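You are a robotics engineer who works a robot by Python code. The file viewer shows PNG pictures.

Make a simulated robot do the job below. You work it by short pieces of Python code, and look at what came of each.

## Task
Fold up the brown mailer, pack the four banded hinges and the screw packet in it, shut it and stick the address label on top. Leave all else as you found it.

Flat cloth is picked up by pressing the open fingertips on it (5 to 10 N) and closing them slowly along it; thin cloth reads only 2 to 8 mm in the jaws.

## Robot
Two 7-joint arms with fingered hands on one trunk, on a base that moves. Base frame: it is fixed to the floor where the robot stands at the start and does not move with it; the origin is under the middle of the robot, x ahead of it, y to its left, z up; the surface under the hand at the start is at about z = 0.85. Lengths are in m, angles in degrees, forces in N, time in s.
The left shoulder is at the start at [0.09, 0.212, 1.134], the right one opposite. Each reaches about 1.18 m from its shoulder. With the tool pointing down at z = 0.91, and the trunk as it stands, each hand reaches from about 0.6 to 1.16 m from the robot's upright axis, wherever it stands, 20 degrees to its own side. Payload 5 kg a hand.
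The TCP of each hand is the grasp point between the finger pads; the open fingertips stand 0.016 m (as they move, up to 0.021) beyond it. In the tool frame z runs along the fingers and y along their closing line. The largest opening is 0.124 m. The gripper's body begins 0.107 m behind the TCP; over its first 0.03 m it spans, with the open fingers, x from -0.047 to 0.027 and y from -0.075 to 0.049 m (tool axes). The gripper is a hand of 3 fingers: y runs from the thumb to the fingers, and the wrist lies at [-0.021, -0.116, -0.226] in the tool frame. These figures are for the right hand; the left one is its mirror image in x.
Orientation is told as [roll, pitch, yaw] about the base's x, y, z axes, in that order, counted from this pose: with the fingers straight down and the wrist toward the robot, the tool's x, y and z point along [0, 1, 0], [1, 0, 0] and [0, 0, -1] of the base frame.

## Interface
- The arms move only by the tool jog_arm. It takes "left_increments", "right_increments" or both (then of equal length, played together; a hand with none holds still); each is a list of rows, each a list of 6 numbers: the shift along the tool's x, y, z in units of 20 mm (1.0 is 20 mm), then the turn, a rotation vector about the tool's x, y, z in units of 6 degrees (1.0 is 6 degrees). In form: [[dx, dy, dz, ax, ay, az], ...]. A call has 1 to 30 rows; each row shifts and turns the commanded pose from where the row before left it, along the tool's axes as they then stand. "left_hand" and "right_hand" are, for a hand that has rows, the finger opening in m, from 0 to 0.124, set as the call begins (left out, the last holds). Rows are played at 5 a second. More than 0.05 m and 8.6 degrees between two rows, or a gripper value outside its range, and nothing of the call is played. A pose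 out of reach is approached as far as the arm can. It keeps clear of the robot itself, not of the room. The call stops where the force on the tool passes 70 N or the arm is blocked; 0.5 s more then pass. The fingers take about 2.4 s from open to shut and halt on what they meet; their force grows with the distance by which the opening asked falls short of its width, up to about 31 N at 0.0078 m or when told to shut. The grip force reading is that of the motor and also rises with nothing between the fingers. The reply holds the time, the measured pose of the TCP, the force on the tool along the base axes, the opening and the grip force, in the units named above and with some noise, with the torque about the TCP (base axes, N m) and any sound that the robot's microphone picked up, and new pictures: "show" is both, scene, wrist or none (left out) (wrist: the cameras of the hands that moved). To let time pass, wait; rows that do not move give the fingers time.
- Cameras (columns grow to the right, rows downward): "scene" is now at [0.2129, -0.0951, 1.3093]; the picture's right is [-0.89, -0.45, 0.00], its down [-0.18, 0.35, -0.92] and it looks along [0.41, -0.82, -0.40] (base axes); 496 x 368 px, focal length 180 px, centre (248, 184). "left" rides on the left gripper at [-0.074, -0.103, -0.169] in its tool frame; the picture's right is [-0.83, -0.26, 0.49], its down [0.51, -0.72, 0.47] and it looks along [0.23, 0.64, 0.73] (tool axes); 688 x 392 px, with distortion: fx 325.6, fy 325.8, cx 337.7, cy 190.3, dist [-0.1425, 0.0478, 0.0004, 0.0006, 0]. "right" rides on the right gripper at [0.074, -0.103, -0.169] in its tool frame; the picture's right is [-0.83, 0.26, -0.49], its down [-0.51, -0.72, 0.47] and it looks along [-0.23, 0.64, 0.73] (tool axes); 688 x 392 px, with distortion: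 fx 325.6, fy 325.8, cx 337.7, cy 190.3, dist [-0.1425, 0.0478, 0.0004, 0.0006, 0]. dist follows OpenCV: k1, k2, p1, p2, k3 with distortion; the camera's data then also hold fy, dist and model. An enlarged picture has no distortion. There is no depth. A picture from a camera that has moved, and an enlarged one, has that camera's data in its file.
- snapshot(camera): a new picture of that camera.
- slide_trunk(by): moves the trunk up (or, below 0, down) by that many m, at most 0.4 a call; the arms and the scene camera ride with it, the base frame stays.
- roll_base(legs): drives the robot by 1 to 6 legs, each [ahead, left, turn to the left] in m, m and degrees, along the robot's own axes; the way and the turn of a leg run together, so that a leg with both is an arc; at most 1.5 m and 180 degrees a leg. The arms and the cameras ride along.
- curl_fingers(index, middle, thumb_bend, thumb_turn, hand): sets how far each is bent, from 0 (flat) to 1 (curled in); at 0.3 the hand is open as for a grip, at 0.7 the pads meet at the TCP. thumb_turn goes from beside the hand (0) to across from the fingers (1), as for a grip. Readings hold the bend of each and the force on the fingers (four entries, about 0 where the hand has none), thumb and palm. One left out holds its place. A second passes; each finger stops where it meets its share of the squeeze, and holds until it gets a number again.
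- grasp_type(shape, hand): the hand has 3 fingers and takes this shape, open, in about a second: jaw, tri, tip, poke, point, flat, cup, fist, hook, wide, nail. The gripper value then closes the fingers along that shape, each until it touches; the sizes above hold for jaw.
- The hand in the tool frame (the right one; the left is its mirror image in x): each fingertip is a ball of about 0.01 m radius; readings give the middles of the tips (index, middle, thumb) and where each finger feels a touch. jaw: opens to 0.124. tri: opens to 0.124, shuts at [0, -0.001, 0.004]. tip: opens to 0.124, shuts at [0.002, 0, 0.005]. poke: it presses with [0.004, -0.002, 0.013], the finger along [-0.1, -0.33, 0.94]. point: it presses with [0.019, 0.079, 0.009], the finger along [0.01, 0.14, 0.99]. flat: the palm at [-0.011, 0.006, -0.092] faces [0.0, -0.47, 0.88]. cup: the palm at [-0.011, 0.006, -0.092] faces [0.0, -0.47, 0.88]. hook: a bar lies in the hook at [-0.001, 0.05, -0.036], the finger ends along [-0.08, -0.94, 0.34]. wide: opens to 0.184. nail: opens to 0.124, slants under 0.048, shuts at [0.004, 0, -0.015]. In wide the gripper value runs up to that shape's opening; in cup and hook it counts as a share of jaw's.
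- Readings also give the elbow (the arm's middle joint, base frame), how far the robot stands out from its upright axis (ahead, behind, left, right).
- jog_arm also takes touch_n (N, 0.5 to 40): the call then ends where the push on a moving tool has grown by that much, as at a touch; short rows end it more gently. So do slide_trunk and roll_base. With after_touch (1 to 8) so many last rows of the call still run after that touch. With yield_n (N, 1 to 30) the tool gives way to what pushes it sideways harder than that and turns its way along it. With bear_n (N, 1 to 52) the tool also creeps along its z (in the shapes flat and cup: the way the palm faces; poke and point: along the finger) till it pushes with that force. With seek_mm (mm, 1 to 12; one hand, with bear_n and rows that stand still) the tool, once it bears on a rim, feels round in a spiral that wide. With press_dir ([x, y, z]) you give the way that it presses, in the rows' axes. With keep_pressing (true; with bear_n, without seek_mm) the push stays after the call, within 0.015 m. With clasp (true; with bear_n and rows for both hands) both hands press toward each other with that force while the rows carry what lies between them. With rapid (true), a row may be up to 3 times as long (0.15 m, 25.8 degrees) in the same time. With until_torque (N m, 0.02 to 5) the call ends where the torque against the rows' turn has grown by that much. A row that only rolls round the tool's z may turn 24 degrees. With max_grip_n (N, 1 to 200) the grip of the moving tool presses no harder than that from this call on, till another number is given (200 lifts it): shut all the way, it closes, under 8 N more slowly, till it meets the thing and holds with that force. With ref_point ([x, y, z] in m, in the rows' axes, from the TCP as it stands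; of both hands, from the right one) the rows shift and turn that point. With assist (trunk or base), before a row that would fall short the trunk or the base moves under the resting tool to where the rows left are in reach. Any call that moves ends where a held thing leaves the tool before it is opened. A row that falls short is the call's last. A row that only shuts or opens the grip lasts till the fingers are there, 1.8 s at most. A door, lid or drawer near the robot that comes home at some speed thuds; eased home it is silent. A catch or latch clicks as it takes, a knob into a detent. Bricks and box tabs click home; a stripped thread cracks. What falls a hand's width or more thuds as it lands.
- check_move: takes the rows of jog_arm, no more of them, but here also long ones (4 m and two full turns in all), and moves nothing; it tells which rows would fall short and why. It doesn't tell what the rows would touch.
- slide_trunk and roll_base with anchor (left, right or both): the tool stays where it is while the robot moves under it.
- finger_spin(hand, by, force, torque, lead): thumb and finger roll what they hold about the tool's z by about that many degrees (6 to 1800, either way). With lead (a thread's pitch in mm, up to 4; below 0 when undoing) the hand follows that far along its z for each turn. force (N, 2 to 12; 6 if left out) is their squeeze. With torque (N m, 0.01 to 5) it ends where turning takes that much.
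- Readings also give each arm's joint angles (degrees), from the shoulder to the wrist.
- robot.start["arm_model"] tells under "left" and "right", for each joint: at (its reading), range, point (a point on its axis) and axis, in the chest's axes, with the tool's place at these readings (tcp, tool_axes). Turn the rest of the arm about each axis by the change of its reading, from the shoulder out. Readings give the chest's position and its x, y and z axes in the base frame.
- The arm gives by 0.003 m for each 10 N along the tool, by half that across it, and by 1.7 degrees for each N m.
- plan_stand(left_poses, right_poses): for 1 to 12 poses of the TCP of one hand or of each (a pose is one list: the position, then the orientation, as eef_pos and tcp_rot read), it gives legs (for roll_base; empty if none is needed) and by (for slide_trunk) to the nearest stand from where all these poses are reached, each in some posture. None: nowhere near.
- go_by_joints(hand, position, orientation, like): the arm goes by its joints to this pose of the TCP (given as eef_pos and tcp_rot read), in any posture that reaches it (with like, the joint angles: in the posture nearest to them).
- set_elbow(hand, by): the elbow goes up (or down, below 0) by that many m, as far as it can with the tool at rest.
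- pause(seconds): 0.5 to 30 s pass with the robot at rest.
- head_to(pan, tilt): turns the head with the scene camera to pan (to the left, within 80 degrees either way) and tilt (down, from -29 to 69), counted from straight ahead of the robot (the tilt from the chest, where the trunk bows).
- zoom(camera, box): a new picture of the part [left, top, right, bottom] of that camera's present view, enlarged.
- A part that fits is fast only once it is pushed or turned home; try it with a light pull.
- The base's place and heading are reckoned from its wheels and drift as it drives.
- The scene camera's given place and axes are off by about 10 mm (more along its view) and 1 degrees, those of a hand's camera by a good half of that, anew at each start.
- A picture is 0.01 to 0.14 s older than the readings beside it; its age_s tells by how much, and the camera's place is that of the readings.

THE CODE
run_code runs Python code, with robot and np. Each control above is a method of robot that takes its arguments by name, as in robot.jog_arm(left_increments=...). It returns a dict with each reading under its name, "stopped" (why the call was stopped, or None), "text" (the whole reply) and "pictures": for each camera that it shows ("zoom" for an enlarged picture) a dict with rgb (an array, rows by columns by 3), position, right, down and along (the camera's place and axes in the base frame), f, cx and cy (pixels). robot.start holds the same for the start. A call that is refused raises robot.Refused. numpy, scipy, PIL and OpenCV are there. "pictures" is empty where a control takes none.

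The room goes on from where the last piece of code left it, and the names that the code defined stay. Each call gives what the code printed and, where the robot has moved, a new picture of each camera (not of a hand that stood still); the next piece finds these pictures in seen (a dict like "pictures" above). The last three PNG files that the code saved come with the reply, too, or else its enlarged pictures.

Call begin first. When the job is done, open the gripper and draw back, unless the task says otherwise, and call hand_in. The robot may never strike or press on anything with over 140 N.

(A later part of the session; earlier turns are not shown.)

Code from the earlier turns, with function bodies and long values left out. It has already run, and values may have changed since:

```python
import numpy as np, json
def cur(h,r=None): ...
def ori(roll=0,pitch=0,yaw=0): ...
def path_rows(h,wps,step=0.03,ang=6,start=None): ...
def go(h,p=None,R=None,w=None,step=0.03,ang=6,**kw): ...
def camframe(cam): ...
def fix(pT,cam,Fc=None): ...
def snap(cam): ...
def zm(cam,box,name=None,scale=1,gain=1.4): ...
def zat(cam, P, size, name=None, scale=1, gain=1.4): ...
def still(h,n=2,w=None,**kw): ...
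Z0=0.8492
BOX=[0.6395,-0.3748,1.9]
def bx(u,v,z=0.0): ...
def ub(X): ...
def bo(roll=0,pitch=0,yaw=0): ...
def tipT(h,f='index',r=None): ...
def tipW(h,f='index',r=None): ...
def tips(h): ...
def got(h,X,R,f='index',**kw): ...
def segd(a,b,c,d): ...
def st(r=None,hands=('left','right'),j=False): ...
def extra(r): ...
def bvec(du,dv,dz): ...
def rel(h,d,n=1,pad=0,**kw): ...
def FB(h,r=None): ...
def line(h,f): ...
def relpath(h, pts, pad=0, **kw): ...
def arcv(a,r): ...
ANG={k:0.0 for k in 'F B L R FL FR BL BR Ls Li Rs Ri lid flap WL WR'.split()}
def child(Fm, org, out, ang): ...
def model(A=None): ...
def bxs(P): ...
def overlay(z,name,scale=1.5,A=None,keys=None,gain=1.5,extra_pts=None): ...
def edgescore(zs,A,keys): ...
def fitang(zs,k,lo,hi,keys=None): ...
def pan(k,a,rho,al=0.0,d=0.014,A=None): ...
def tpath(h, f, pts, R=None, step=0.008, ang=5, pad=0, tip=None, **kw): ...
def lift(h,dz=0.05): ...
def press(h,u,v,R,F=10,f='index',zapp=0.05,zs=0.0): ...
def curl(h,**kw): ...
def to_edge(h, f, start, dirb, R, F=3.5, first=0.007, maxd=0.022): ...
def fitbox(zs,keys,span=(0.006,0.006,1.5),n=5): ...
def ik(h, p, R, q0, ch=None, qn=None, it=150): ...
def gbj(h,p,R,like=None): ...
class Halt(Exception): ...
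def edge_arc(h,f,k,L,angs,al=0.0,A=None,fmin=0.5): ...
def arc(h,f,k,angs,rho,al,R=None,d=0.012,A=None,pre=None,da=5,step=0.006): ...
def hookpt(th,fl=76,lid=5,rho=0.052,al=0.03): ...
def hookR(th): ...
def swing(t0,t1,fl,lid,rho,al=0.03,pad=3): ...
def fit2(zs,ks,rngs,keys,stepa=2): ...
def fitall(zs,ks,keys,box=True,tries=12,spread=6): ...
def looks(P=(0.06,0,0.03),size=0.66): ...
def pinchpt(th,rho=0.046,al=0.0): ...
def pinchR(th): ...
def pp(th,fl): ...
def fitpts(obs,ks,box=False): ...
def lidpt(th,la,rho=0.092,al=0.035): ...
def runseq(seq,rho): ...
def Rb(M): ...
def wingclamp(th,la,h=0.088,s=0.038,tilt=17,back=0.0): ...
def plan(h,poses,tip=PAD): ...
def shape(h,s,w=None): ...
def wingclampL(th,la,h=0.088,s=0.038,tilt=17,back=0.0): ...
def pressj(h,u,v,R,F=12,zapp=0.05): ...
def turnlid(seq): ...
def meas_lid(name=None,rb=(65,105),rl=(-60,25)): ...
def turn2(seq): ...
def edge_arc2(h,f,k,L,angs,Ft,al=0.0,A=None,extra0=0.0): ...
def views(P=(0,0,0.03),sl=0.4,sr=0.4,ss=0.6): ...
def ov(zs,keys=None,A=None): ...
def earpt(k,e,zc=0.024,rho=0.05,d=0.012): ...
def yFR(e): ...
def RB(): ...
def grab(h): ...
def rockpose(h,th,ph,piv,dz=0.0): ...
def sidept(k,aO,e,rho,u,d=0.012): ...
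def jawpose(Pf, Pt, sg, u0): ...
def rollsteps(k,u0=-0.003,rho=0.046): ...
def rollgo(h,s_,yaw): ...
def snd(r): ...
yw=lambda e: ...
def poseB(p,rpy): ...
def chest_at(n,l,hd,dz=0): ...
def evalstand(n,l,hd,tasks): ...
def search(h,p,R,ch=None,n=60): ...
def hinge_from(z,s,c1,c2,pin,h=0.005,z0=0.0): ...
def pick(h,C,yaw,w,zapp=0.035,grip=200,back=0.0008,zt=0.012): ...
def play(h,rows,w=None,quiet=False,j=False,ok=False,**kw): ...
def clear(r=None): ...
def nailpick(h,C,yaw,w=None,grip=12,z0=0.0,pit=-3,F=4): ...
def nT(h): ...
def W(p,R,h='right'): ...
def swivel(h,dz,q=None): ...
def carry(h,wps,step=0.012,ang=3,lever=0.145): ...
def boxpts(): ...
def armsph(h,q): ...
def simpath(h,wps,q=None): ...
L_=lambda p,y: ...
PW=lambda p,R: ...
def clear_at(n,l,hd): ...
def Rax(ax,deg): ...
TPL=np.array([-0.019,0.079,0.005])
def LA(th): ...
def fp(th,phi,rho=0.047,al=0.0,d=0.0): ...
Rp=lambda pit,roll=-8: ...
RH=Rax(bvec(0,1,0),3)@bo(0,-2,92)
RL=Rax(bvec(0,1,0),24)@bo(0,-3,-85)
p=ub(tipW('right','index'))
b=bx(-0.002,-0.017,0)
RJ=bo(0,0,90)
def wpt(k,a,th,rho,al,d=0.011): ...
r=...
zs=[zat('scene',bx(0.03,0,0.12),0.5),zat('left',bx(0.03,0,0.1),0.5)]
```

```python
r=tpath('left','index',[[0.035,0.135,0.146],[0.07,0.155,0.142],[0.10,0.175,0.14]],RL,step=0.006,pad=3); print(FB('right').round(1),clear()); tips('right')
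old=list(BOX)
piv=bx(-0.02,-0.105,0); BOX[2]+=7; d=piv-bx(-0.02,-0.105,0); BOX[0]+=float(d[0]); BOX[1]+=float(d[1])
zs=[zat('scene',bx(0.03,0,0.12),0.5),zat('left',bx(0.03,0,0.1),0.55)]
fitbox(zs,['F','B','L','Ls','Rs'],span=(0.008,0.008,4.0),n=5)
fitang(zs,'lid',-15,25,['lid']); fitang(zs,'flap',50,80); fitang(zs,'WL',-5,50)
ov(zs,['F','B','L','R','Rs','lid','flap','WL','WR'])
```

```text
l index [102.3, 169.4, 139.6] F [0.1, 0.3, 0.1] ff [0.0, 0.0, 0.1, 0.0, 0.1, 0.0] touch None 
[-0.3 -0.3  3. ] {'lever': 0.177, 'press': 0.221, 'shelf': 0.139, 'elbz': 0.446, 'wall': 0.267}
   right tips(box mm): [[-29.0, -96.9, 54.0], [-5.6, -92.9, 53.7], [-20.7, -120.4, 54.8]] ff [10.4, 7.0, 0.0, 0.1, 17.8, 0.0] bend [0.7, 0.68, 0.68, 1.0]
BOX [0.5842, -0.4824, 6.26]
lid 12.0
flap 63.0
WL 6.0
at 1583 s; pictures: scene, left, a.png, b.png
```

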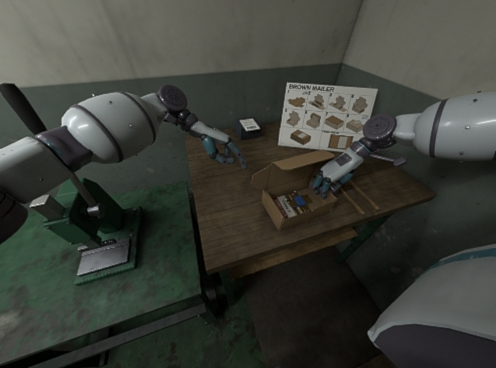

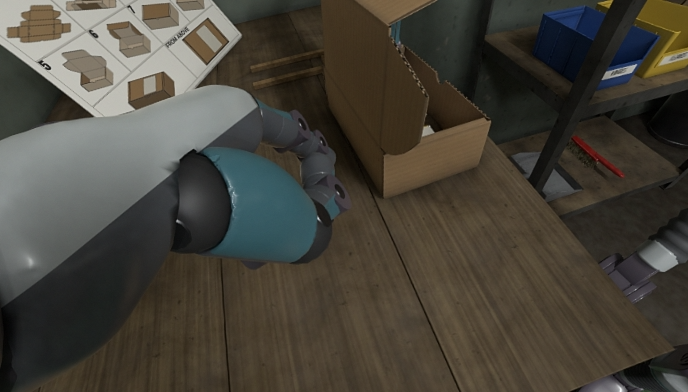

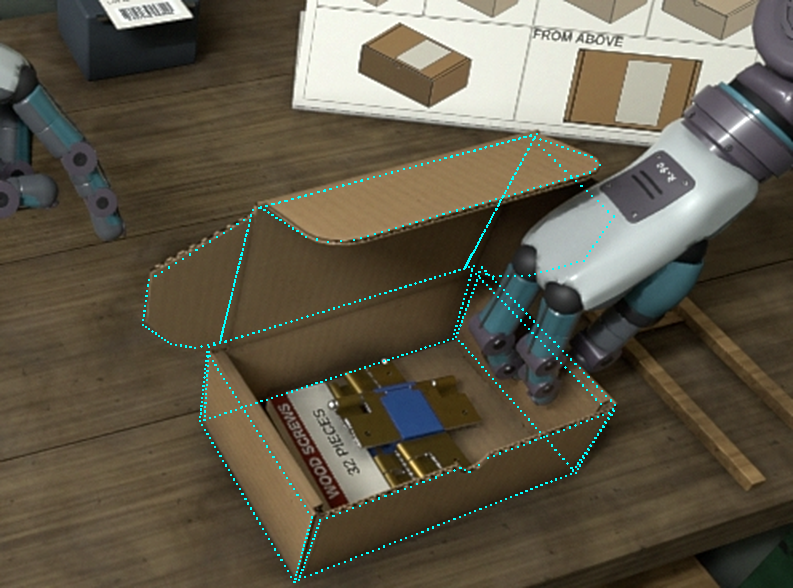

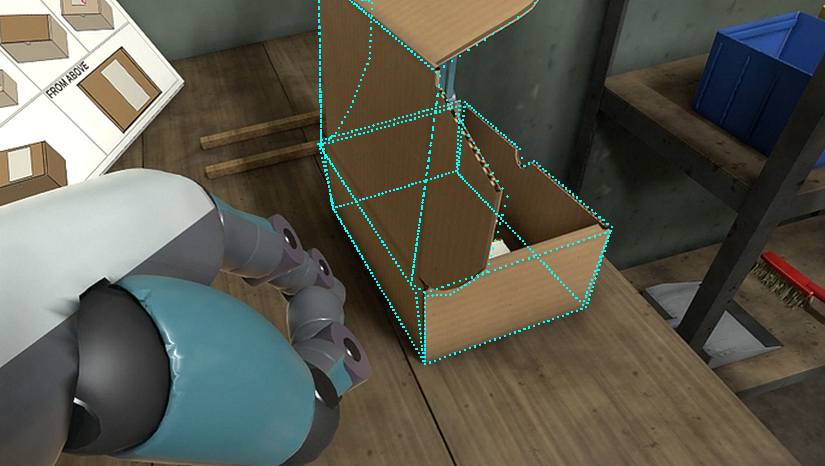

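```python
ANG.update({'WL':8}); B_now=list(BOX)
def wingpose(a,th,tilt=40,rho=0.048,al=0.085,k='WL'):
    o,e1,e2,e3=model({k:a,'lid':LA(th)})[0][k]; up=-e2 if k=='WL' else e2
    p=o+rho*e1+al*up; z=-(np.cos(np.radians(tilt))*up+np.sin(np.radians(tilt))*e1); y=-e3; x=np.cross(y,z)
    return bx(*p),np.stack([bvec(*x),bvec(*y),bvec(*z)],1)
BOX[:]=[0.615,-0.475,-9]
for tilt,th in ((40,95),(50,90),(35,85)):
    print(tilt,th); p,R=wingpose(8,th,tilt)
    q=simpath('left',[(bx(-0.1,0.25,0.16),bo(0,-10,-60)),(bx(-0.03,0.24,0.24),bo(-15,-5,-30)),(p-R[:,2]*0.07,R)]+[wingpose(a,th,tilt) for a in (8,30,50,70,92)])
    p,R=wingpose(92,th,tilt); print('cam',ub(p+R@np.array([-0.074,-0.103,-0.169])).round(3),'wrist',ub(p+R@np.array([0.021,-0.116,-0.226])).round(3))
BOX[:]=B_now
```

```text
40 95
[ 0.56 -0.21  0.16] [116.  35. -97. 125.  76. -38.  14.] e0.000 el [0.39 0.36 1.25] box 0.229(8) lev 0.176 {'lever': 0.3, 'press': 0.297, 'elbz': 0.476}
[ 0.62 -0.23  0.24] [120.  30. -90. 118.  77. -49.  47.] e0.000 el [0.42 0.33 1.29] box 0.234(8) lev 0.159 {'lever': 0.283, 'press': 0.32, 'elbz': 0.476}
[ 0.69 -0.3   0.21] [104.  25. -84. 116.  41. -53. 101.] e0.000 el [0.44 0.29 1.17] box 0.156(8) lev 0.144 {'lever': 0.27, 'press': 0.243, 'elbz': 0.428}
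[ 0.7  -0.34  0.16] [ 99.  19. -86. 112.  34. -53. 103.] e0.000 el [0.45 0.25 1.13] box 0.090(8) lev 0.145 {'lever': 0.264, 'press': 0.221, 'elbz': 0.39}
[ 0.68 -0.34  0.16] [ 93.  13. -84. 118.  17. -79. 124.] e0.000 el [0.46 0.2  1.08] box 0.086(8) lev 0.186 {'lever': 0.274, 'press': 0.213, 'elbz': 0.342}
[ 0.66 -0.35  0.16] [  90.    4.  -85.  117.    9. -102.  137.] e0.000 el [0.47 0.13 1.05] box 0.068(8) lev 0.176 {'lever': 0.266, 'press': 0.228, 'elbz': 0.314}
[ 0.65 -0.37  0.16] [ 101.   -6.  -94.  110.   22. -115.  163.] e0.020 el [0.51 0.05 1.13] box 0.053(8) lev 0.180 {'lever': 0.27, 'press': 0.267, 'elbz': 0.394}
[ 0.65 -0.38  0.16] [ 101.  -17.  -94.   98.   31. -115.  172.] e0.130 el [ 0.5  -0.04  1.14] box 0.041(8) lev 0.236 {'lever': 0.326, 'press': 0.343, 'elbz': 0.291}
cam [-0.046 -0.009  0.327] wrist [-0.153 -0.026  0.301]
50 90
[ 0.56 -0.21  0.16] [116.  35. -97. 125.  76. -38.  14.] e0.000 el [0.39 0.36 1.25] box 0.229(8) lev 0.176 {'lever': 0.3, 'press': 0.297, 'elbz': 0.476}
[ 0.62 -0.23  0.24] [120.  30. -90. 118.  77. -49.  47.] e0.000 el [0.42 0.33 1.29] box 0.234(8) lev 0.159 {'lever': 0.283, 'press': 0.32, 'elbz': 0.476}
[ 0.7  -0.29  0.2 ] [100.  27. -82. 113.  46. -45. 100.] e0.000 el [0.42 0.31 1.14] box 0.154(8) lev 0.131 {'lever': 0.255, 'press': 0.23, 'elbz': 0.4}
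[ 0.7  -0.34  0.16] [ 95.  21. -83. 110.  38. -45. 104.] e0.000 el [0.44 0.26 1.1 ] box 0.087(8) lev 0.133 {'lever': 0.257, 'press': 0.217, 'elbz': 0.363}
[ 0.68 -0.35  0.16] [ 88.  15. -80. 118.  16. -73. 125.] e0.000 el [0.43 0.21 1.05] box 0.093(8) lev 0.186 {'lever': 0.285, 'press': 0.229, 'elbz': 0.305}
[ 0.67 -0.35  0.16] [ 85.   6. -81. 118.   4. -97. 137.] e0.000 el [0.45 0.14 1.02] box 0.071(8) lev 0.188 {'lever': 0.278, 'press': 0.242, 'elbz': 0.278}
[ 0.66 -0.37  0.16] [  79.   -6.  -80.  111.   -8. -115.  141.] e0.017 el [0.44 0.04 0.98] box 0.053(8) lev 0.223 {'lever': 0.313, 'press': 0.308, 'elbz': 0.242}
[ 0.65 -0.38  0.16] [  50.  -23.  -64.   97.  -56. -115.  121.] e0.032 el [ 0.28 -0.14  0.88] box 0.031(8) lev 0.451 {'lever': 0.541, 'press': 0.542, 'elbz': 0.025}
cam [-0.054 -0.01   0.325] wrist [-0.158 -0.027  0.289]
35 85
[ 0.56 -0.21  0.16] [116.  35. -97. 125.  76. -38.  14.] e0.000 el [0.39 0.36 1.25] box 0.229(8) lev 0.176 {'lever': 0.3, 'press': 0.297, 'elbz': 0.476}
[ 0.62 -0.23  0.24] [120.  30. -90. 118.  77. -49.  47.] e0.000 el [0.42 0.33 1.29] box 0.234(8) lev 0.159 {'lever': 0.283, 'press': 0.32, 'elbz': 0.476}
[ 0.72 -0.3   0.22] [113.  20. -88. 107.  59. -56.  95.] e0.000 el [0.47 0.26 1.24] box 0.154(8) lev 0.129 {'lever': 0.254, 'press': 0.268, 'elbz': 0.476}
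[ 0.71 -0.34  0.16] [109.  15. -91. 105.  52. -55.  99.] e0.000 el [0.48 0.23 1.2 ] box 0.086(8) lev 0.137 {'lever': 0.251, 'press': 0.241, 'elbz': 0.462}
[ 0.69 -0.35  0.16] [108.  10. -90. 111.  40. -77. 126.] e0.000 el [0.49 0.19 1.2 ] box 0.076(8) lev 0.171 {'lever': 0.259, 'press': 0.236, 'elbz': 0.455}
[ 0.68 -0.36  0.16] [108.   2. -91. 110.  38. -98. 143.] e0.000 el [0.51 0.12 1.19] box 0.052(8) lev 0.161 {'lever': 0.251, 'press': 0.248, 'elbz': 0.45}
[ 0.67 -0.37  0.16] [ 107.   -7.  -90.  103.   41. -115.  159.] e0.000 el [0.52 0.04 1.18] box 0.037(8) lev 0.183 {'lever': 0.273, 'press': 0.29, 'elbz': 0.445}
[ 0.66 -0.39  0.16] [ 114.  -18.  -96.   90.   59. -115.  172.] e0.065 el [ 0.52 -0.04  1.24] box 0.022(8) lev 0.244 {'lever': 0.334, 'press': 0.385, 'elbz': 0.394}
cam [ 0.015 -0.008  0.347] wrist [-0.095 -0.025  0.349]
at 1583 s; pictures: none, as the robot has not moved
```

```python
p=ub(tipW('left','index')); print(p)
carry('left',[(bx(p[0],p[1]+0.005,0.22)-RL@TPL,RL),(bx(0.0,0.22,0.23)-ori(-10,-5,-75)@TPL,ori(-10,-5,-75)),(np.array([0.56,-0.19,Z0+0.2]),ori(0,-8,-65))],step=0.018,ang=4,lever=0.155)
shape('left','jaw',0.04)
r=still('right',4,0.0,max_grip_n=26)
p0=cur('right')[0]
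r=go('right',[0.580,-0.582,p0[2]+0.002],ori(0,0,78),step=0.002,ang=1,quiet=True); r=still('right',3); print(FB('right').round(1),r['right_wrist_torque'],clear()); tips('right')
def refit(guess=None,span=(0.008,0.008,4.0),keys=['F','B','L','R','Ls','Rs'],cams=('scene','left','right'),P=(0.02,0,0.1)):
    if guess is not None: BOX[:]=guess
    zs=[zat(c,bx(*P),0.5) for c in cams]; fitbox(zs,keys,span=span,n=5); return zs
zs=refit([0.605,-0.478,-1],span=(0.012,0.008,6.0),keys=['F','B','L','Ls'],cams=('scene','left'))
ov(zs,['F','B','L','R','Rs','lid','flap','WL','WR'])
```

```text
[0.1410683  0.14696455 0.1396295 ]
[ 0.725 -0.235  0.218] 0.0001 0.0 None el [0.5  0.18 1.23] {'lever': 0.179, 'press': 0.255, 'shelf': 0.138, 'elbz': 0.475, 'wall': 0.266}
[ 0.558 -0.184  0.223] 0.0001 0.0 None el [0.39 0.36 1.26] {'lever': 0.264, 'press': 0.302, 'shelf': 0.139, 'elbz': 0.477, 'wall': 0.267}
[ 0.559 -0.188  0.201] 0.0001 0.0 None el [0.38 0.37 1.28] {'lever': 0.309, 'press': 0.325, 'shelf': 0.138, 'elbz': 0.479, 'wall': 0.267}
[-1.2 -0.1 -0.2] [0.05, -0.03, 0.19] {'lever': 0.308, 'press': 0.324, 'shelf': 0.136, 'elbz': 0.488, 'wall': 0.267}
   right tips(box mm): [[-21.7, -86.3, 53.1], [3.0, -90.0, 54.1], [-19.8, -109.5, 55.7]] ff [14.9, 11.5, 0.0, 0.0, 26.5, 0.0] bend [0.69, 0.68, 0.68, 1.0]
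BOX [0.608, -0.4768, -2.75]
at 1599 s; pictures: scene, right, left, a.png, b.png
```

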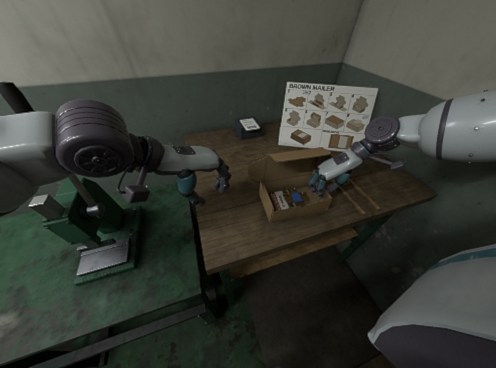

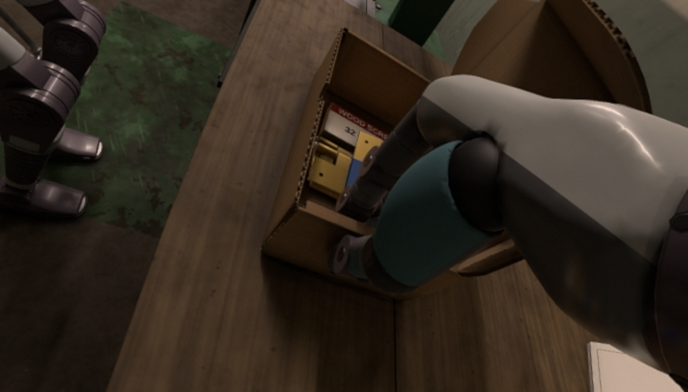

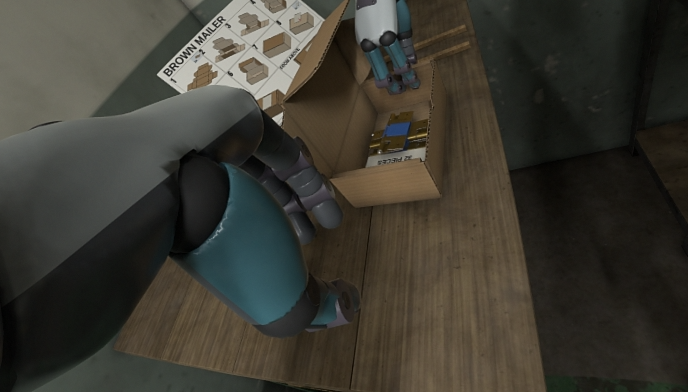

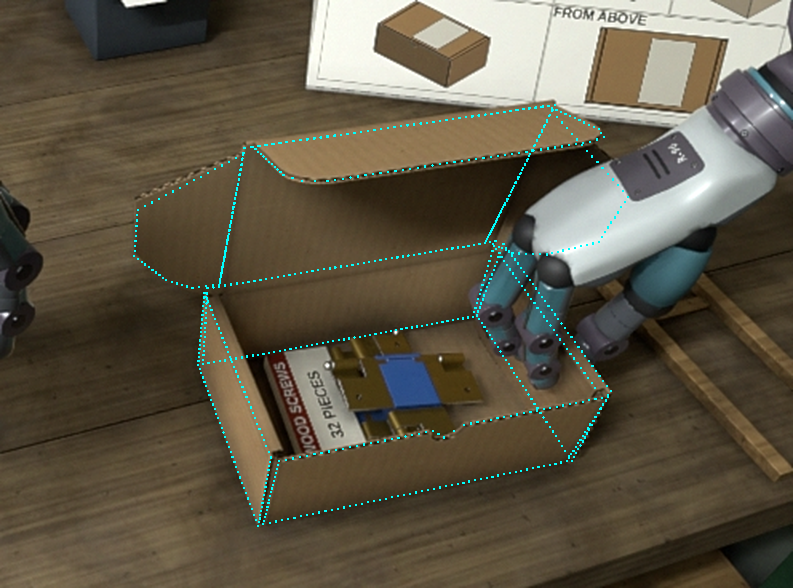

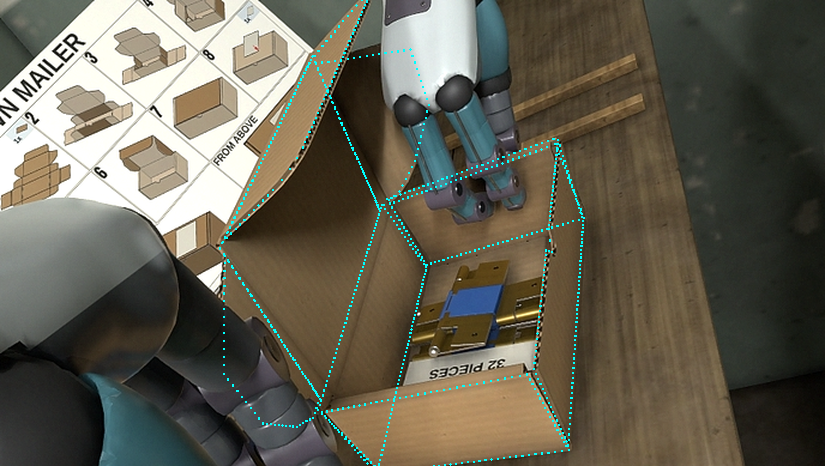

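```python
p0=cur('right')[0]
r=go('right',[0.590,-0.574,p0[2]],ori(0,0,68),step=0.002,ang=1,quiet=True); r=still('right',3); print(FB('right').round(1),r['right_wrist_torque'],clear())
r=go('right',None,ori(0,0,76),step=0.002,ang=2,quiet=True)
r=still('right',8,0.04)
r=rel('right',[-0.004,0,0.06],n=8,quiet=True)
carry('right',[(np.array([0.585,-0.64,Z0+0.125]),ori(2,-2,82)),(np.array([0.61,-0.76,Z0+0.125]),ori(5,-3,85))],step=0.015)
zs=refit([0.632,-0.474,-12],span=(0.008,0.008,4.0))
fitang(zs,'lid',0,25,['lid']); fitang(zs,'flap',50,80); fitang(zs,'WL',-5,30); fitang(zs,'WR',30,80)
ov(zs,['F','B','L','R','Rs','Ri','lid','flap','WL','WR'])
```

```text
[-0.5  0.6 -2.3] [0.04, -0.01, 0.17] {'lever': 0.308, 'press': 0.323, 'shelf': 0.136, 'elbz': 0.495, 'wall': 0.269}
[ 0.587 -0.638  0.127] 0.0399 0.0 None el [ 0.19 -0.85  1.35] {'lever': 0.308, 'press': 0.324, 'shelf': 0.126, 'elbz': 0.504, 'wall': 0.268}
[ 0.608 -0.76   0.125] 0.0399 0.0 None el [ 0.22 -0.85  1.32] {'lever': 0.308, 'press': 0.324, 'shelf': 0.137, 'elbz': 0.472, 'wall': 0.214}
BOX [0.6351, -0.4777, -12.53]
lid 4.5
flap 70.0
WL 9.0
WR 79.0
at 1612 s; pictures: scene, right, a.png, b.png, c.png
```

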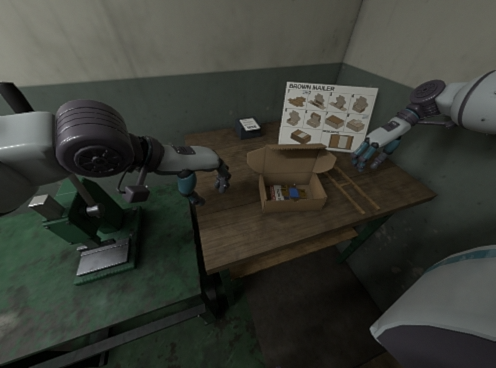

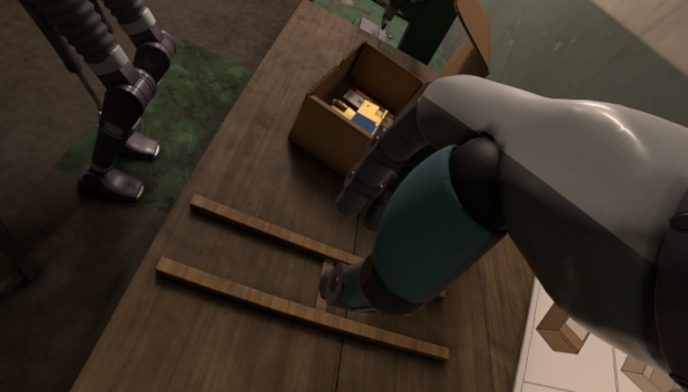

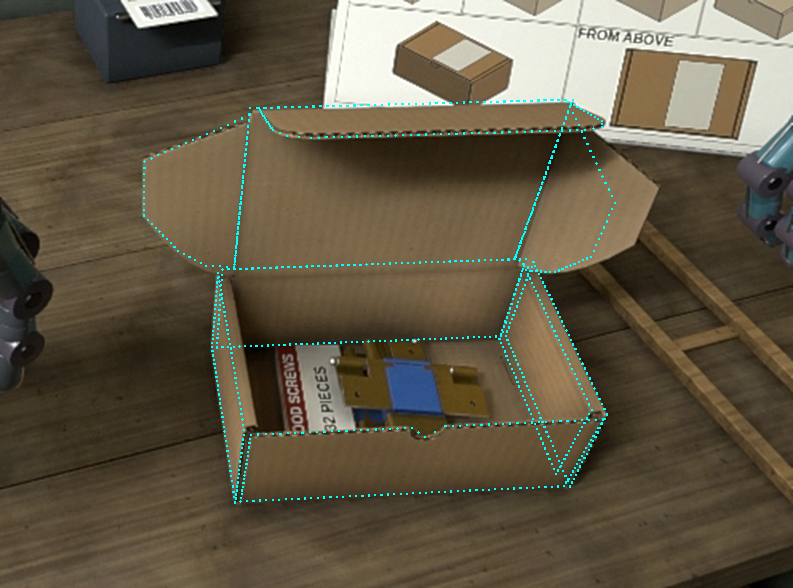

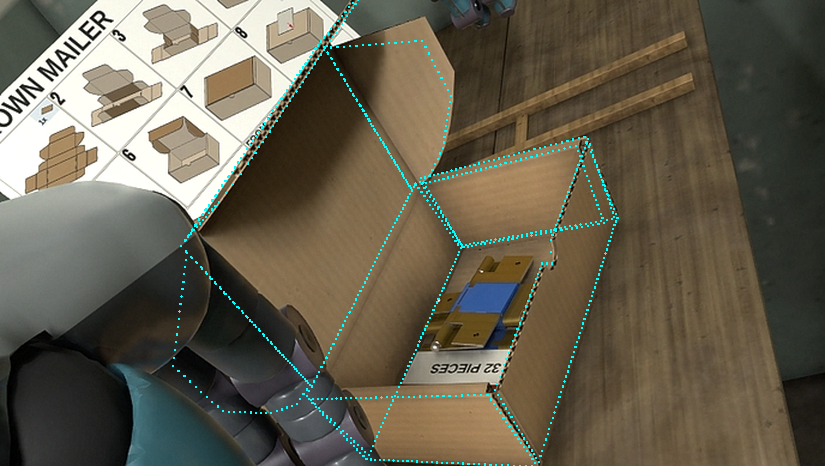

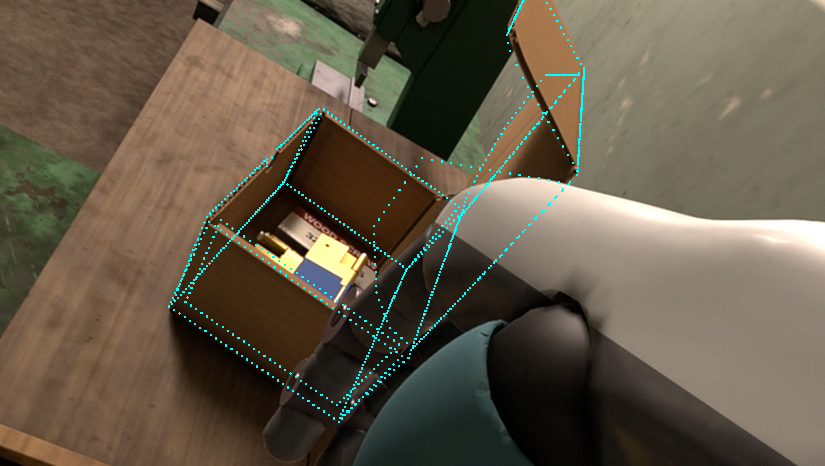

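```python
fitang(zs[:2],'WR',30,60)
WP=lambda a,th: wingpose(a,th,35,0.044,0.084)
p,R=WP(9,90.5)
q=simpath('left',[(bx(-0.03,0.26,0.24),bo(-15,-5,-30)),(p-R[:,2]*0.07,R),WP(9,90),WP(30,88),WP(50,85),WP(72,82),WP(80,80)])
carry('left',[(bx(-0.03,0.26,0.24),bo(-15,-5,-30)),(p-R[:,2]*0.07,R)],step=0.018,ang=4,lever=0.16)
r=go('left',p,R,step=0.008,touch_n=3); tips('left')
zs=[zat('scene',bx(0.05,0.08,0.13),0.45),zat('left',bx(0.07,0.1,0.14),0.35)]
ov(zs,['F','B','L','R','lid','flap','WL','WR'])
```

```text
WR 37.5
[ 0.66 -0.22  0.24] [121.  30. -91. 111.  86. -46.  34.] e0.000 el [0.42 0.33 1.29] box 0.249(8) lev 0.129 {'lever': 0.252, 'press': 0.309, 'elbz': 0.472}
[ 0.73 -0.31  0.22] [113.  19. -90. 106.  55. -51.  95.] e0.000 el [0.47 0.26 1.24] box 0.155(8) lev 0.127 {'lever': 0.251, 'press': 0.265, 'elbz': 0.472}
[ 0.73 -0.35  0.16] [109.  14. -92. 103.  48. -50.  98.] e0.000 el [0.48 0.22 1.2 ] box 0.089(8) lev 0.134 {'lever': 0.247, 'press': 0.239, 'elbz': 0.461}
[ 0.72 -0.36  0.16] [107.  10. -90. 108.  37. -72. 121.] e0.000 el [0.49 0.18 1.19] box 0.077(8) lev 0.166 {'lever': 0.256, 'press': 0.231, 'elbz': 0.446}
[ 0.71 -0.36  0.16] [107.   2. -89. 106.  37. -93. 137.] e0.000 el [0.51 0.12 1.18] box 0.057(8) lev 0.161 {'lever': 0.251, 'press': 0.245, 'elbz': 0.444}
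[ 0.7  -0.38  0.16] [ 106.   -8.  -88.   97.   41. -112.  151.] e0.000 el [0.52 0.03 1.18] box 0.040(8) lev 0.188 {'lever': 0.278, 'press': 0.295, 'elbz': 0.439}
[ 0.7  -0.38  0.17] [ 110.  -12.  -90.   91.   48. -115.  158.] e0.000 el [ 0.52 -0.    1.21] box 0.037(8) lev 0.209 {'lever': 0.299, 'press': 0.333, 'elbz': 0.359}
[ 0.659 -0.218  0.24 ] 0.0407 0.0 None el [0.42 0.33 1.29] {'lever': 0.252, 'press': 0.31, 'shelf': 0.137, 'elbz': 0.479, 'wall': 0.214}
[ 0.733 -0.311  0.217] 0.0407 0.1 None el [0.47 0.26 1.23] {'lever': 0.25, 'press': 0.263, 'shelf': 0.137, 'elbz': 0.479, 'wall': 0.215}
t=1620.3
  l p=[0.7302, -0.3559, 1.0066] rpy=[-34.8, -0.3, -3.5] F=[-0.2, -0.5, -0.1] w=0.0407 gf=0.1
   left tips(box mm): [[96.2, 135.1, 159.1], [93.0, 153.5, 145.6], [36.6, 133.0, 154.7]] ff [0.1, 0.0, 0.0, 0.0, 0.1, 0.1] bend [0.58, 0.57, 0.57, 1.0]
at 1620 s; pictures: scene, left, a.png, b.png
```

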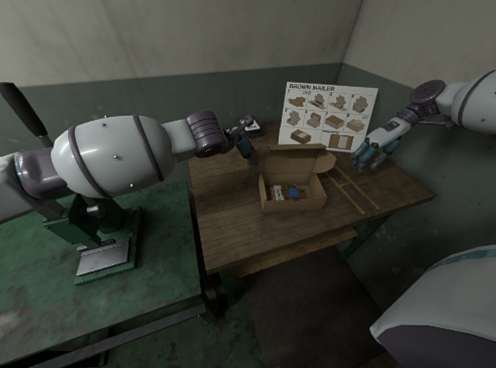

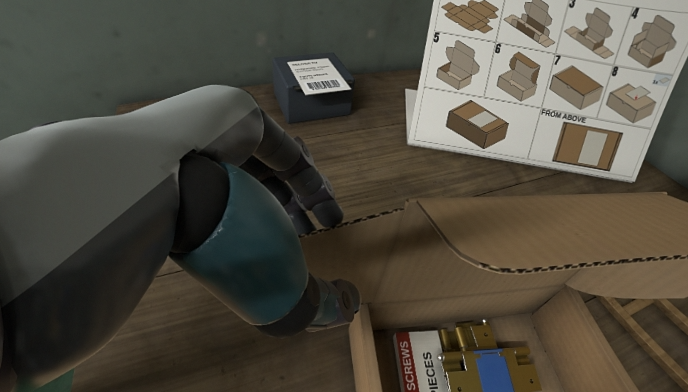

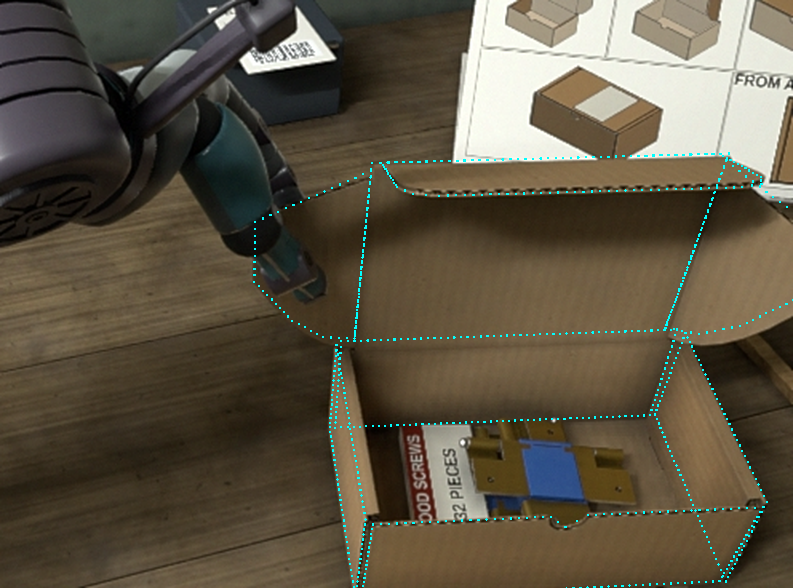

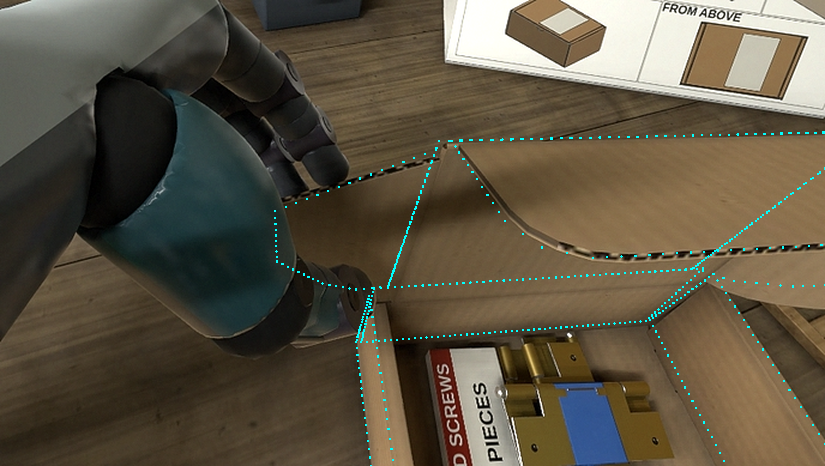

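```python
r=still('left',4,0.015,max_grip_n=20); r=still('left',6,0.0,max_grip_n=20); st(r,['left']); tips('left')
for seg in (((17,90),(25,89),(33,88)),((41,87),(49,86),(57,85))):
    r=play('left',path_rows('left',[WP(a,th) for a,th in seg],0.004,2)+[[0]*6]*3,quiet=True); print(seg[-1],FB('left').round(1),r['left_wrist_torque'],r['left_finger forces'],r['left_joint angles'],clear())
zs=[zat('scene',bx(0.05,0.0,0.13),0.5),zat('left',bx(0.05,0.08,0.13),0.35),zat('right',bx(0.03,0,0.12),0.45)]
ov(zs,['F','B','L','R','lid','flap','WL','WR'],{'WL':57,'lid':LA(85)})
```

```text
t=1624.6
  l p=[0.7296, -0.3559, 1.0073] rpy=[-34.8, -0.4, -3.4] F=[-0.3, -1.0, 0.3] w=0.0013 gf=20.3
   left tips(box mm): [[73.8, 131.4, 159.3], [73.0, 150.4, 145.0], [56.0, 136.0, 156.1]] ff [9.3, 7.1, 0.1, 0.1, 16.7, 0.0] bend [0.71, 0.7, 0.69, 1.0]
(33, 88) [0.  1.1 0.2] [0.05, -0.03, -0.07] [9.3, 8.8, 0.0, 0.1, 17.3, 0.1] [105.7, 9.4, -89.3, 108.5, 35.6, -75.8, 122.8] {'lever': 0.255, 'press': 0.226, 'shelf': 0.137, 'elbz': 0.433, 'wall': 0.215}
(57, 85) [-0.2  0.6 -0.6] [0.04, -0.01, -0.08] [8.3, 10.2, 0.0, 0.0, 18.5, 0.0] [105.4, -1.1, -88.4, 104.2, 36.3, -100.5, 141.9] {'lever': 0.254, 'press': 0.253, 'shelf': 0.137, 'elbz': 0.433, 'wall': 0.215}
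at 1632 s; pictures: scene, left, a.png, b.png, c.png
```

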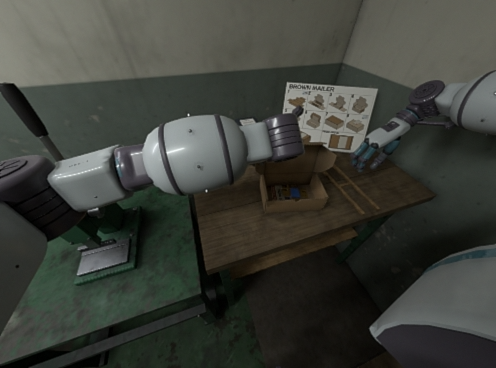

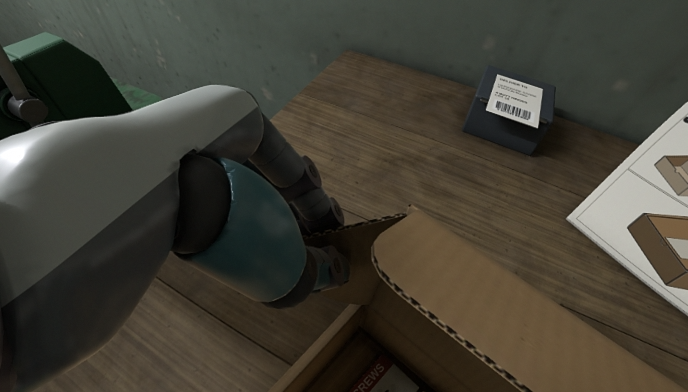

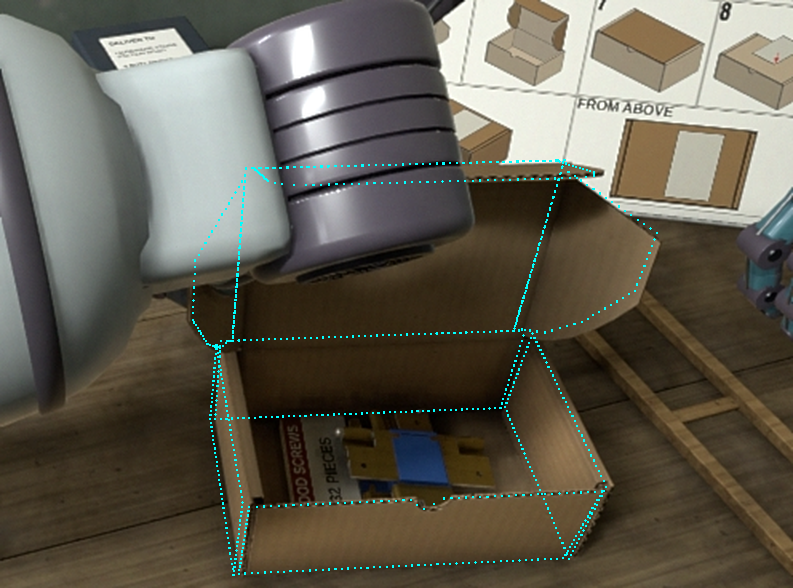

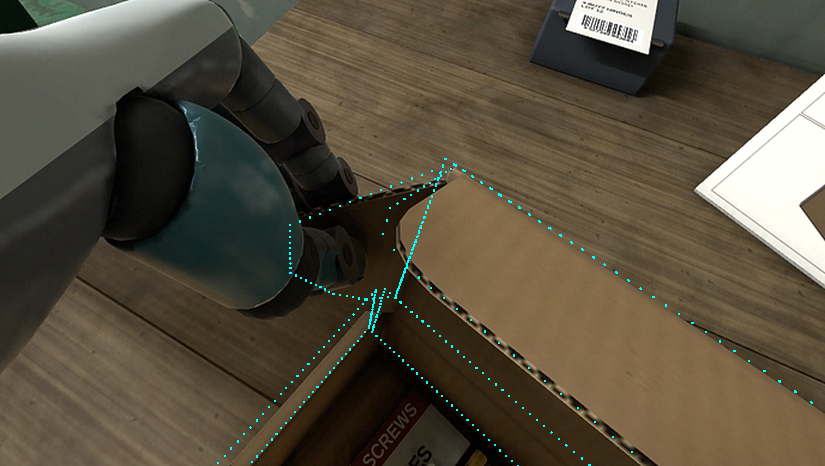

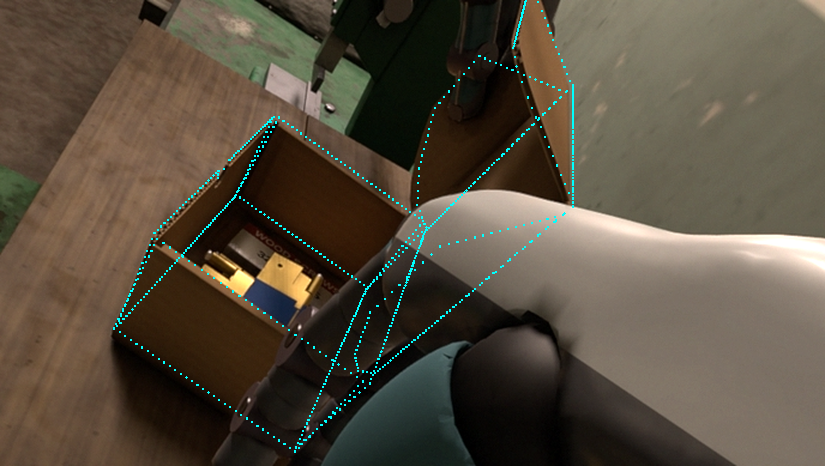

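```python
r=play('left',path_rows('left',[WP(a,th) for a,th in ((64,83),(72,81))],0.004,2)+[[0]*6]*3,quiet=True); print(FB('left').round(1),r['left_wrist_torque'],r['left_finger forces'],r['left_joint angles'],clear())
r=play('left',path_rows('left',[(WP(80,80)[0],WP(75,80)[1]),(WP(88,80)[0],WP(78,80)[1])],0.003,1.5)+[[0]*6]*3,quiet=True,ok=True); print(FB('left').round(1),r['left_wrist_torque'],r['left_finger forces'],r['left_joint angles'],clear())
ANG.update({'WL':84,'lid':LA(80)})
zs=[zat('scene',bx(0.05,0.0,0.13),0.5),zat('left',bx(0.05,0.08,0.13),0.35),zat('right',bx(0.03,0,0.12),0.45)]
ov(zs,['F','B','L','R','lid','flap','WL','WR'])
```

```text
[-0.3 -0.3 -1.3] [0.01, -0.11, -0.13] [8.1, 10.1, 0.0, 0.0, 18.7, 0.0] [108.2, -8.6, -89.2, 95.9, 43.7, -111.0, 152.2] {'lever': 0.279, 'press': 0.302, 'shelf': 0.137, 'elbz': 0.455, 'wall': 0.215}
[-0.1  1.3 -0.5] [0.01, -0.09, -0.04] [10.3, 8.6, 0.0, 0.0, 18.1, 0.0] [110.0, -12.3, -90.5, 91.4, 48.3, -113.6, 157.4] {'lever': 0.298, 'press': 0.331, 'shelf': 0.137, 'elbz': 0.472, 'wall': 0.215}
at 1636 s; pictures: scene, left, a.png, b.png, c.png
```

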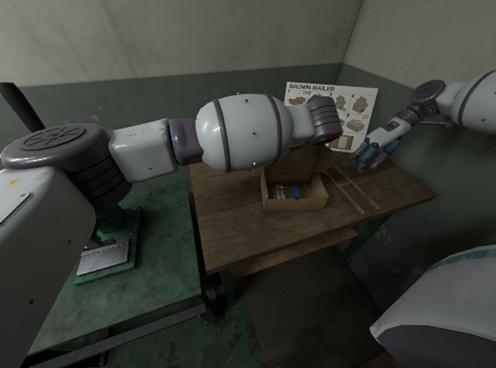

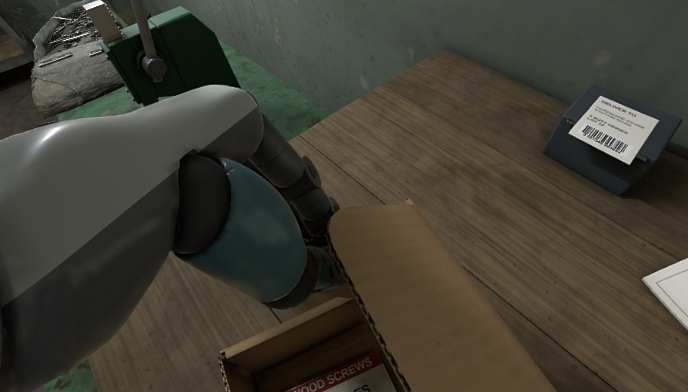

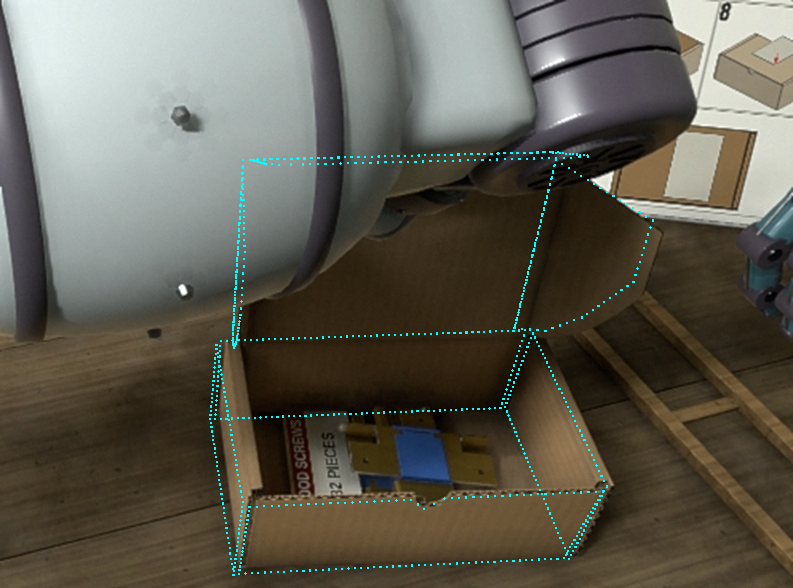

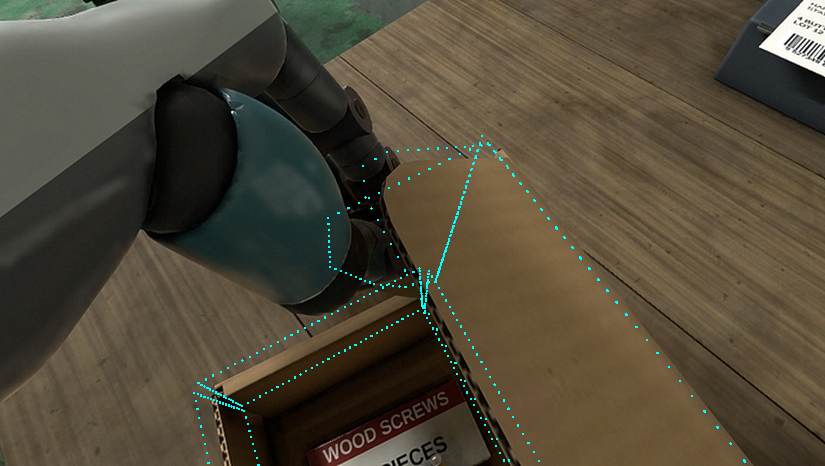

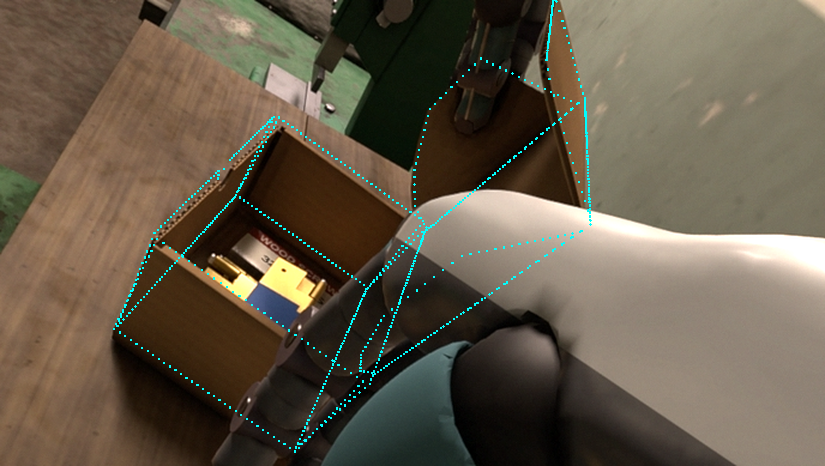

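```python
r=play('left',path_rows('left',[(WP(80,80)[0],WP(75,80)[1])]+[WP(a,th) for a,th in ((72,81),(64,82),(56,83))],0.004,2)+[[0]*6]*3,quiet=True,ok=True); print(FB('left').round(1),r['left_wrist_torque'],clear())
Bheld=list(BOX); ANG.update({'WL':56,'lid':LA(83)})
print(ub(cur('right')[0])); shape('right','point'); tips('right')
zs=refit(None,span=(0.004,0.004,2.0),cams=('scene','left','right'))
fitang(zs,'lid',-10,8,['lid']); fitang(zs[:1],'WR',25,55)
ov(zs,['F','B','L','R','lid','flap','WL','WR'])
```

```text
[-0.  -1.3 -0.6] [-0.02, -0.04, -0.06] {'lever': 0.256, 'press': 0.275, 'shelf': 0.137, 'elbz': 0.477, 'wall': 0.214}
[ 0.03327567 -0.28335347  0.1242    ]
   right tips(box mm): [[5.0, -209.3, 129.4], [54.9, -293.1, 192.2], [9.0, -250.9, 160.4]] ff [0.0, 0.0, 0.0, 0.0, 0.0, 0.0] bend [0.28, 1.0, 1.0, 0.86]
BOX [0.6395, -0.4818, -10.78]
lid -1.0
WR 47.5
at 1643 s; pictures: scene, right, left, a.png, b.png, c.png
```

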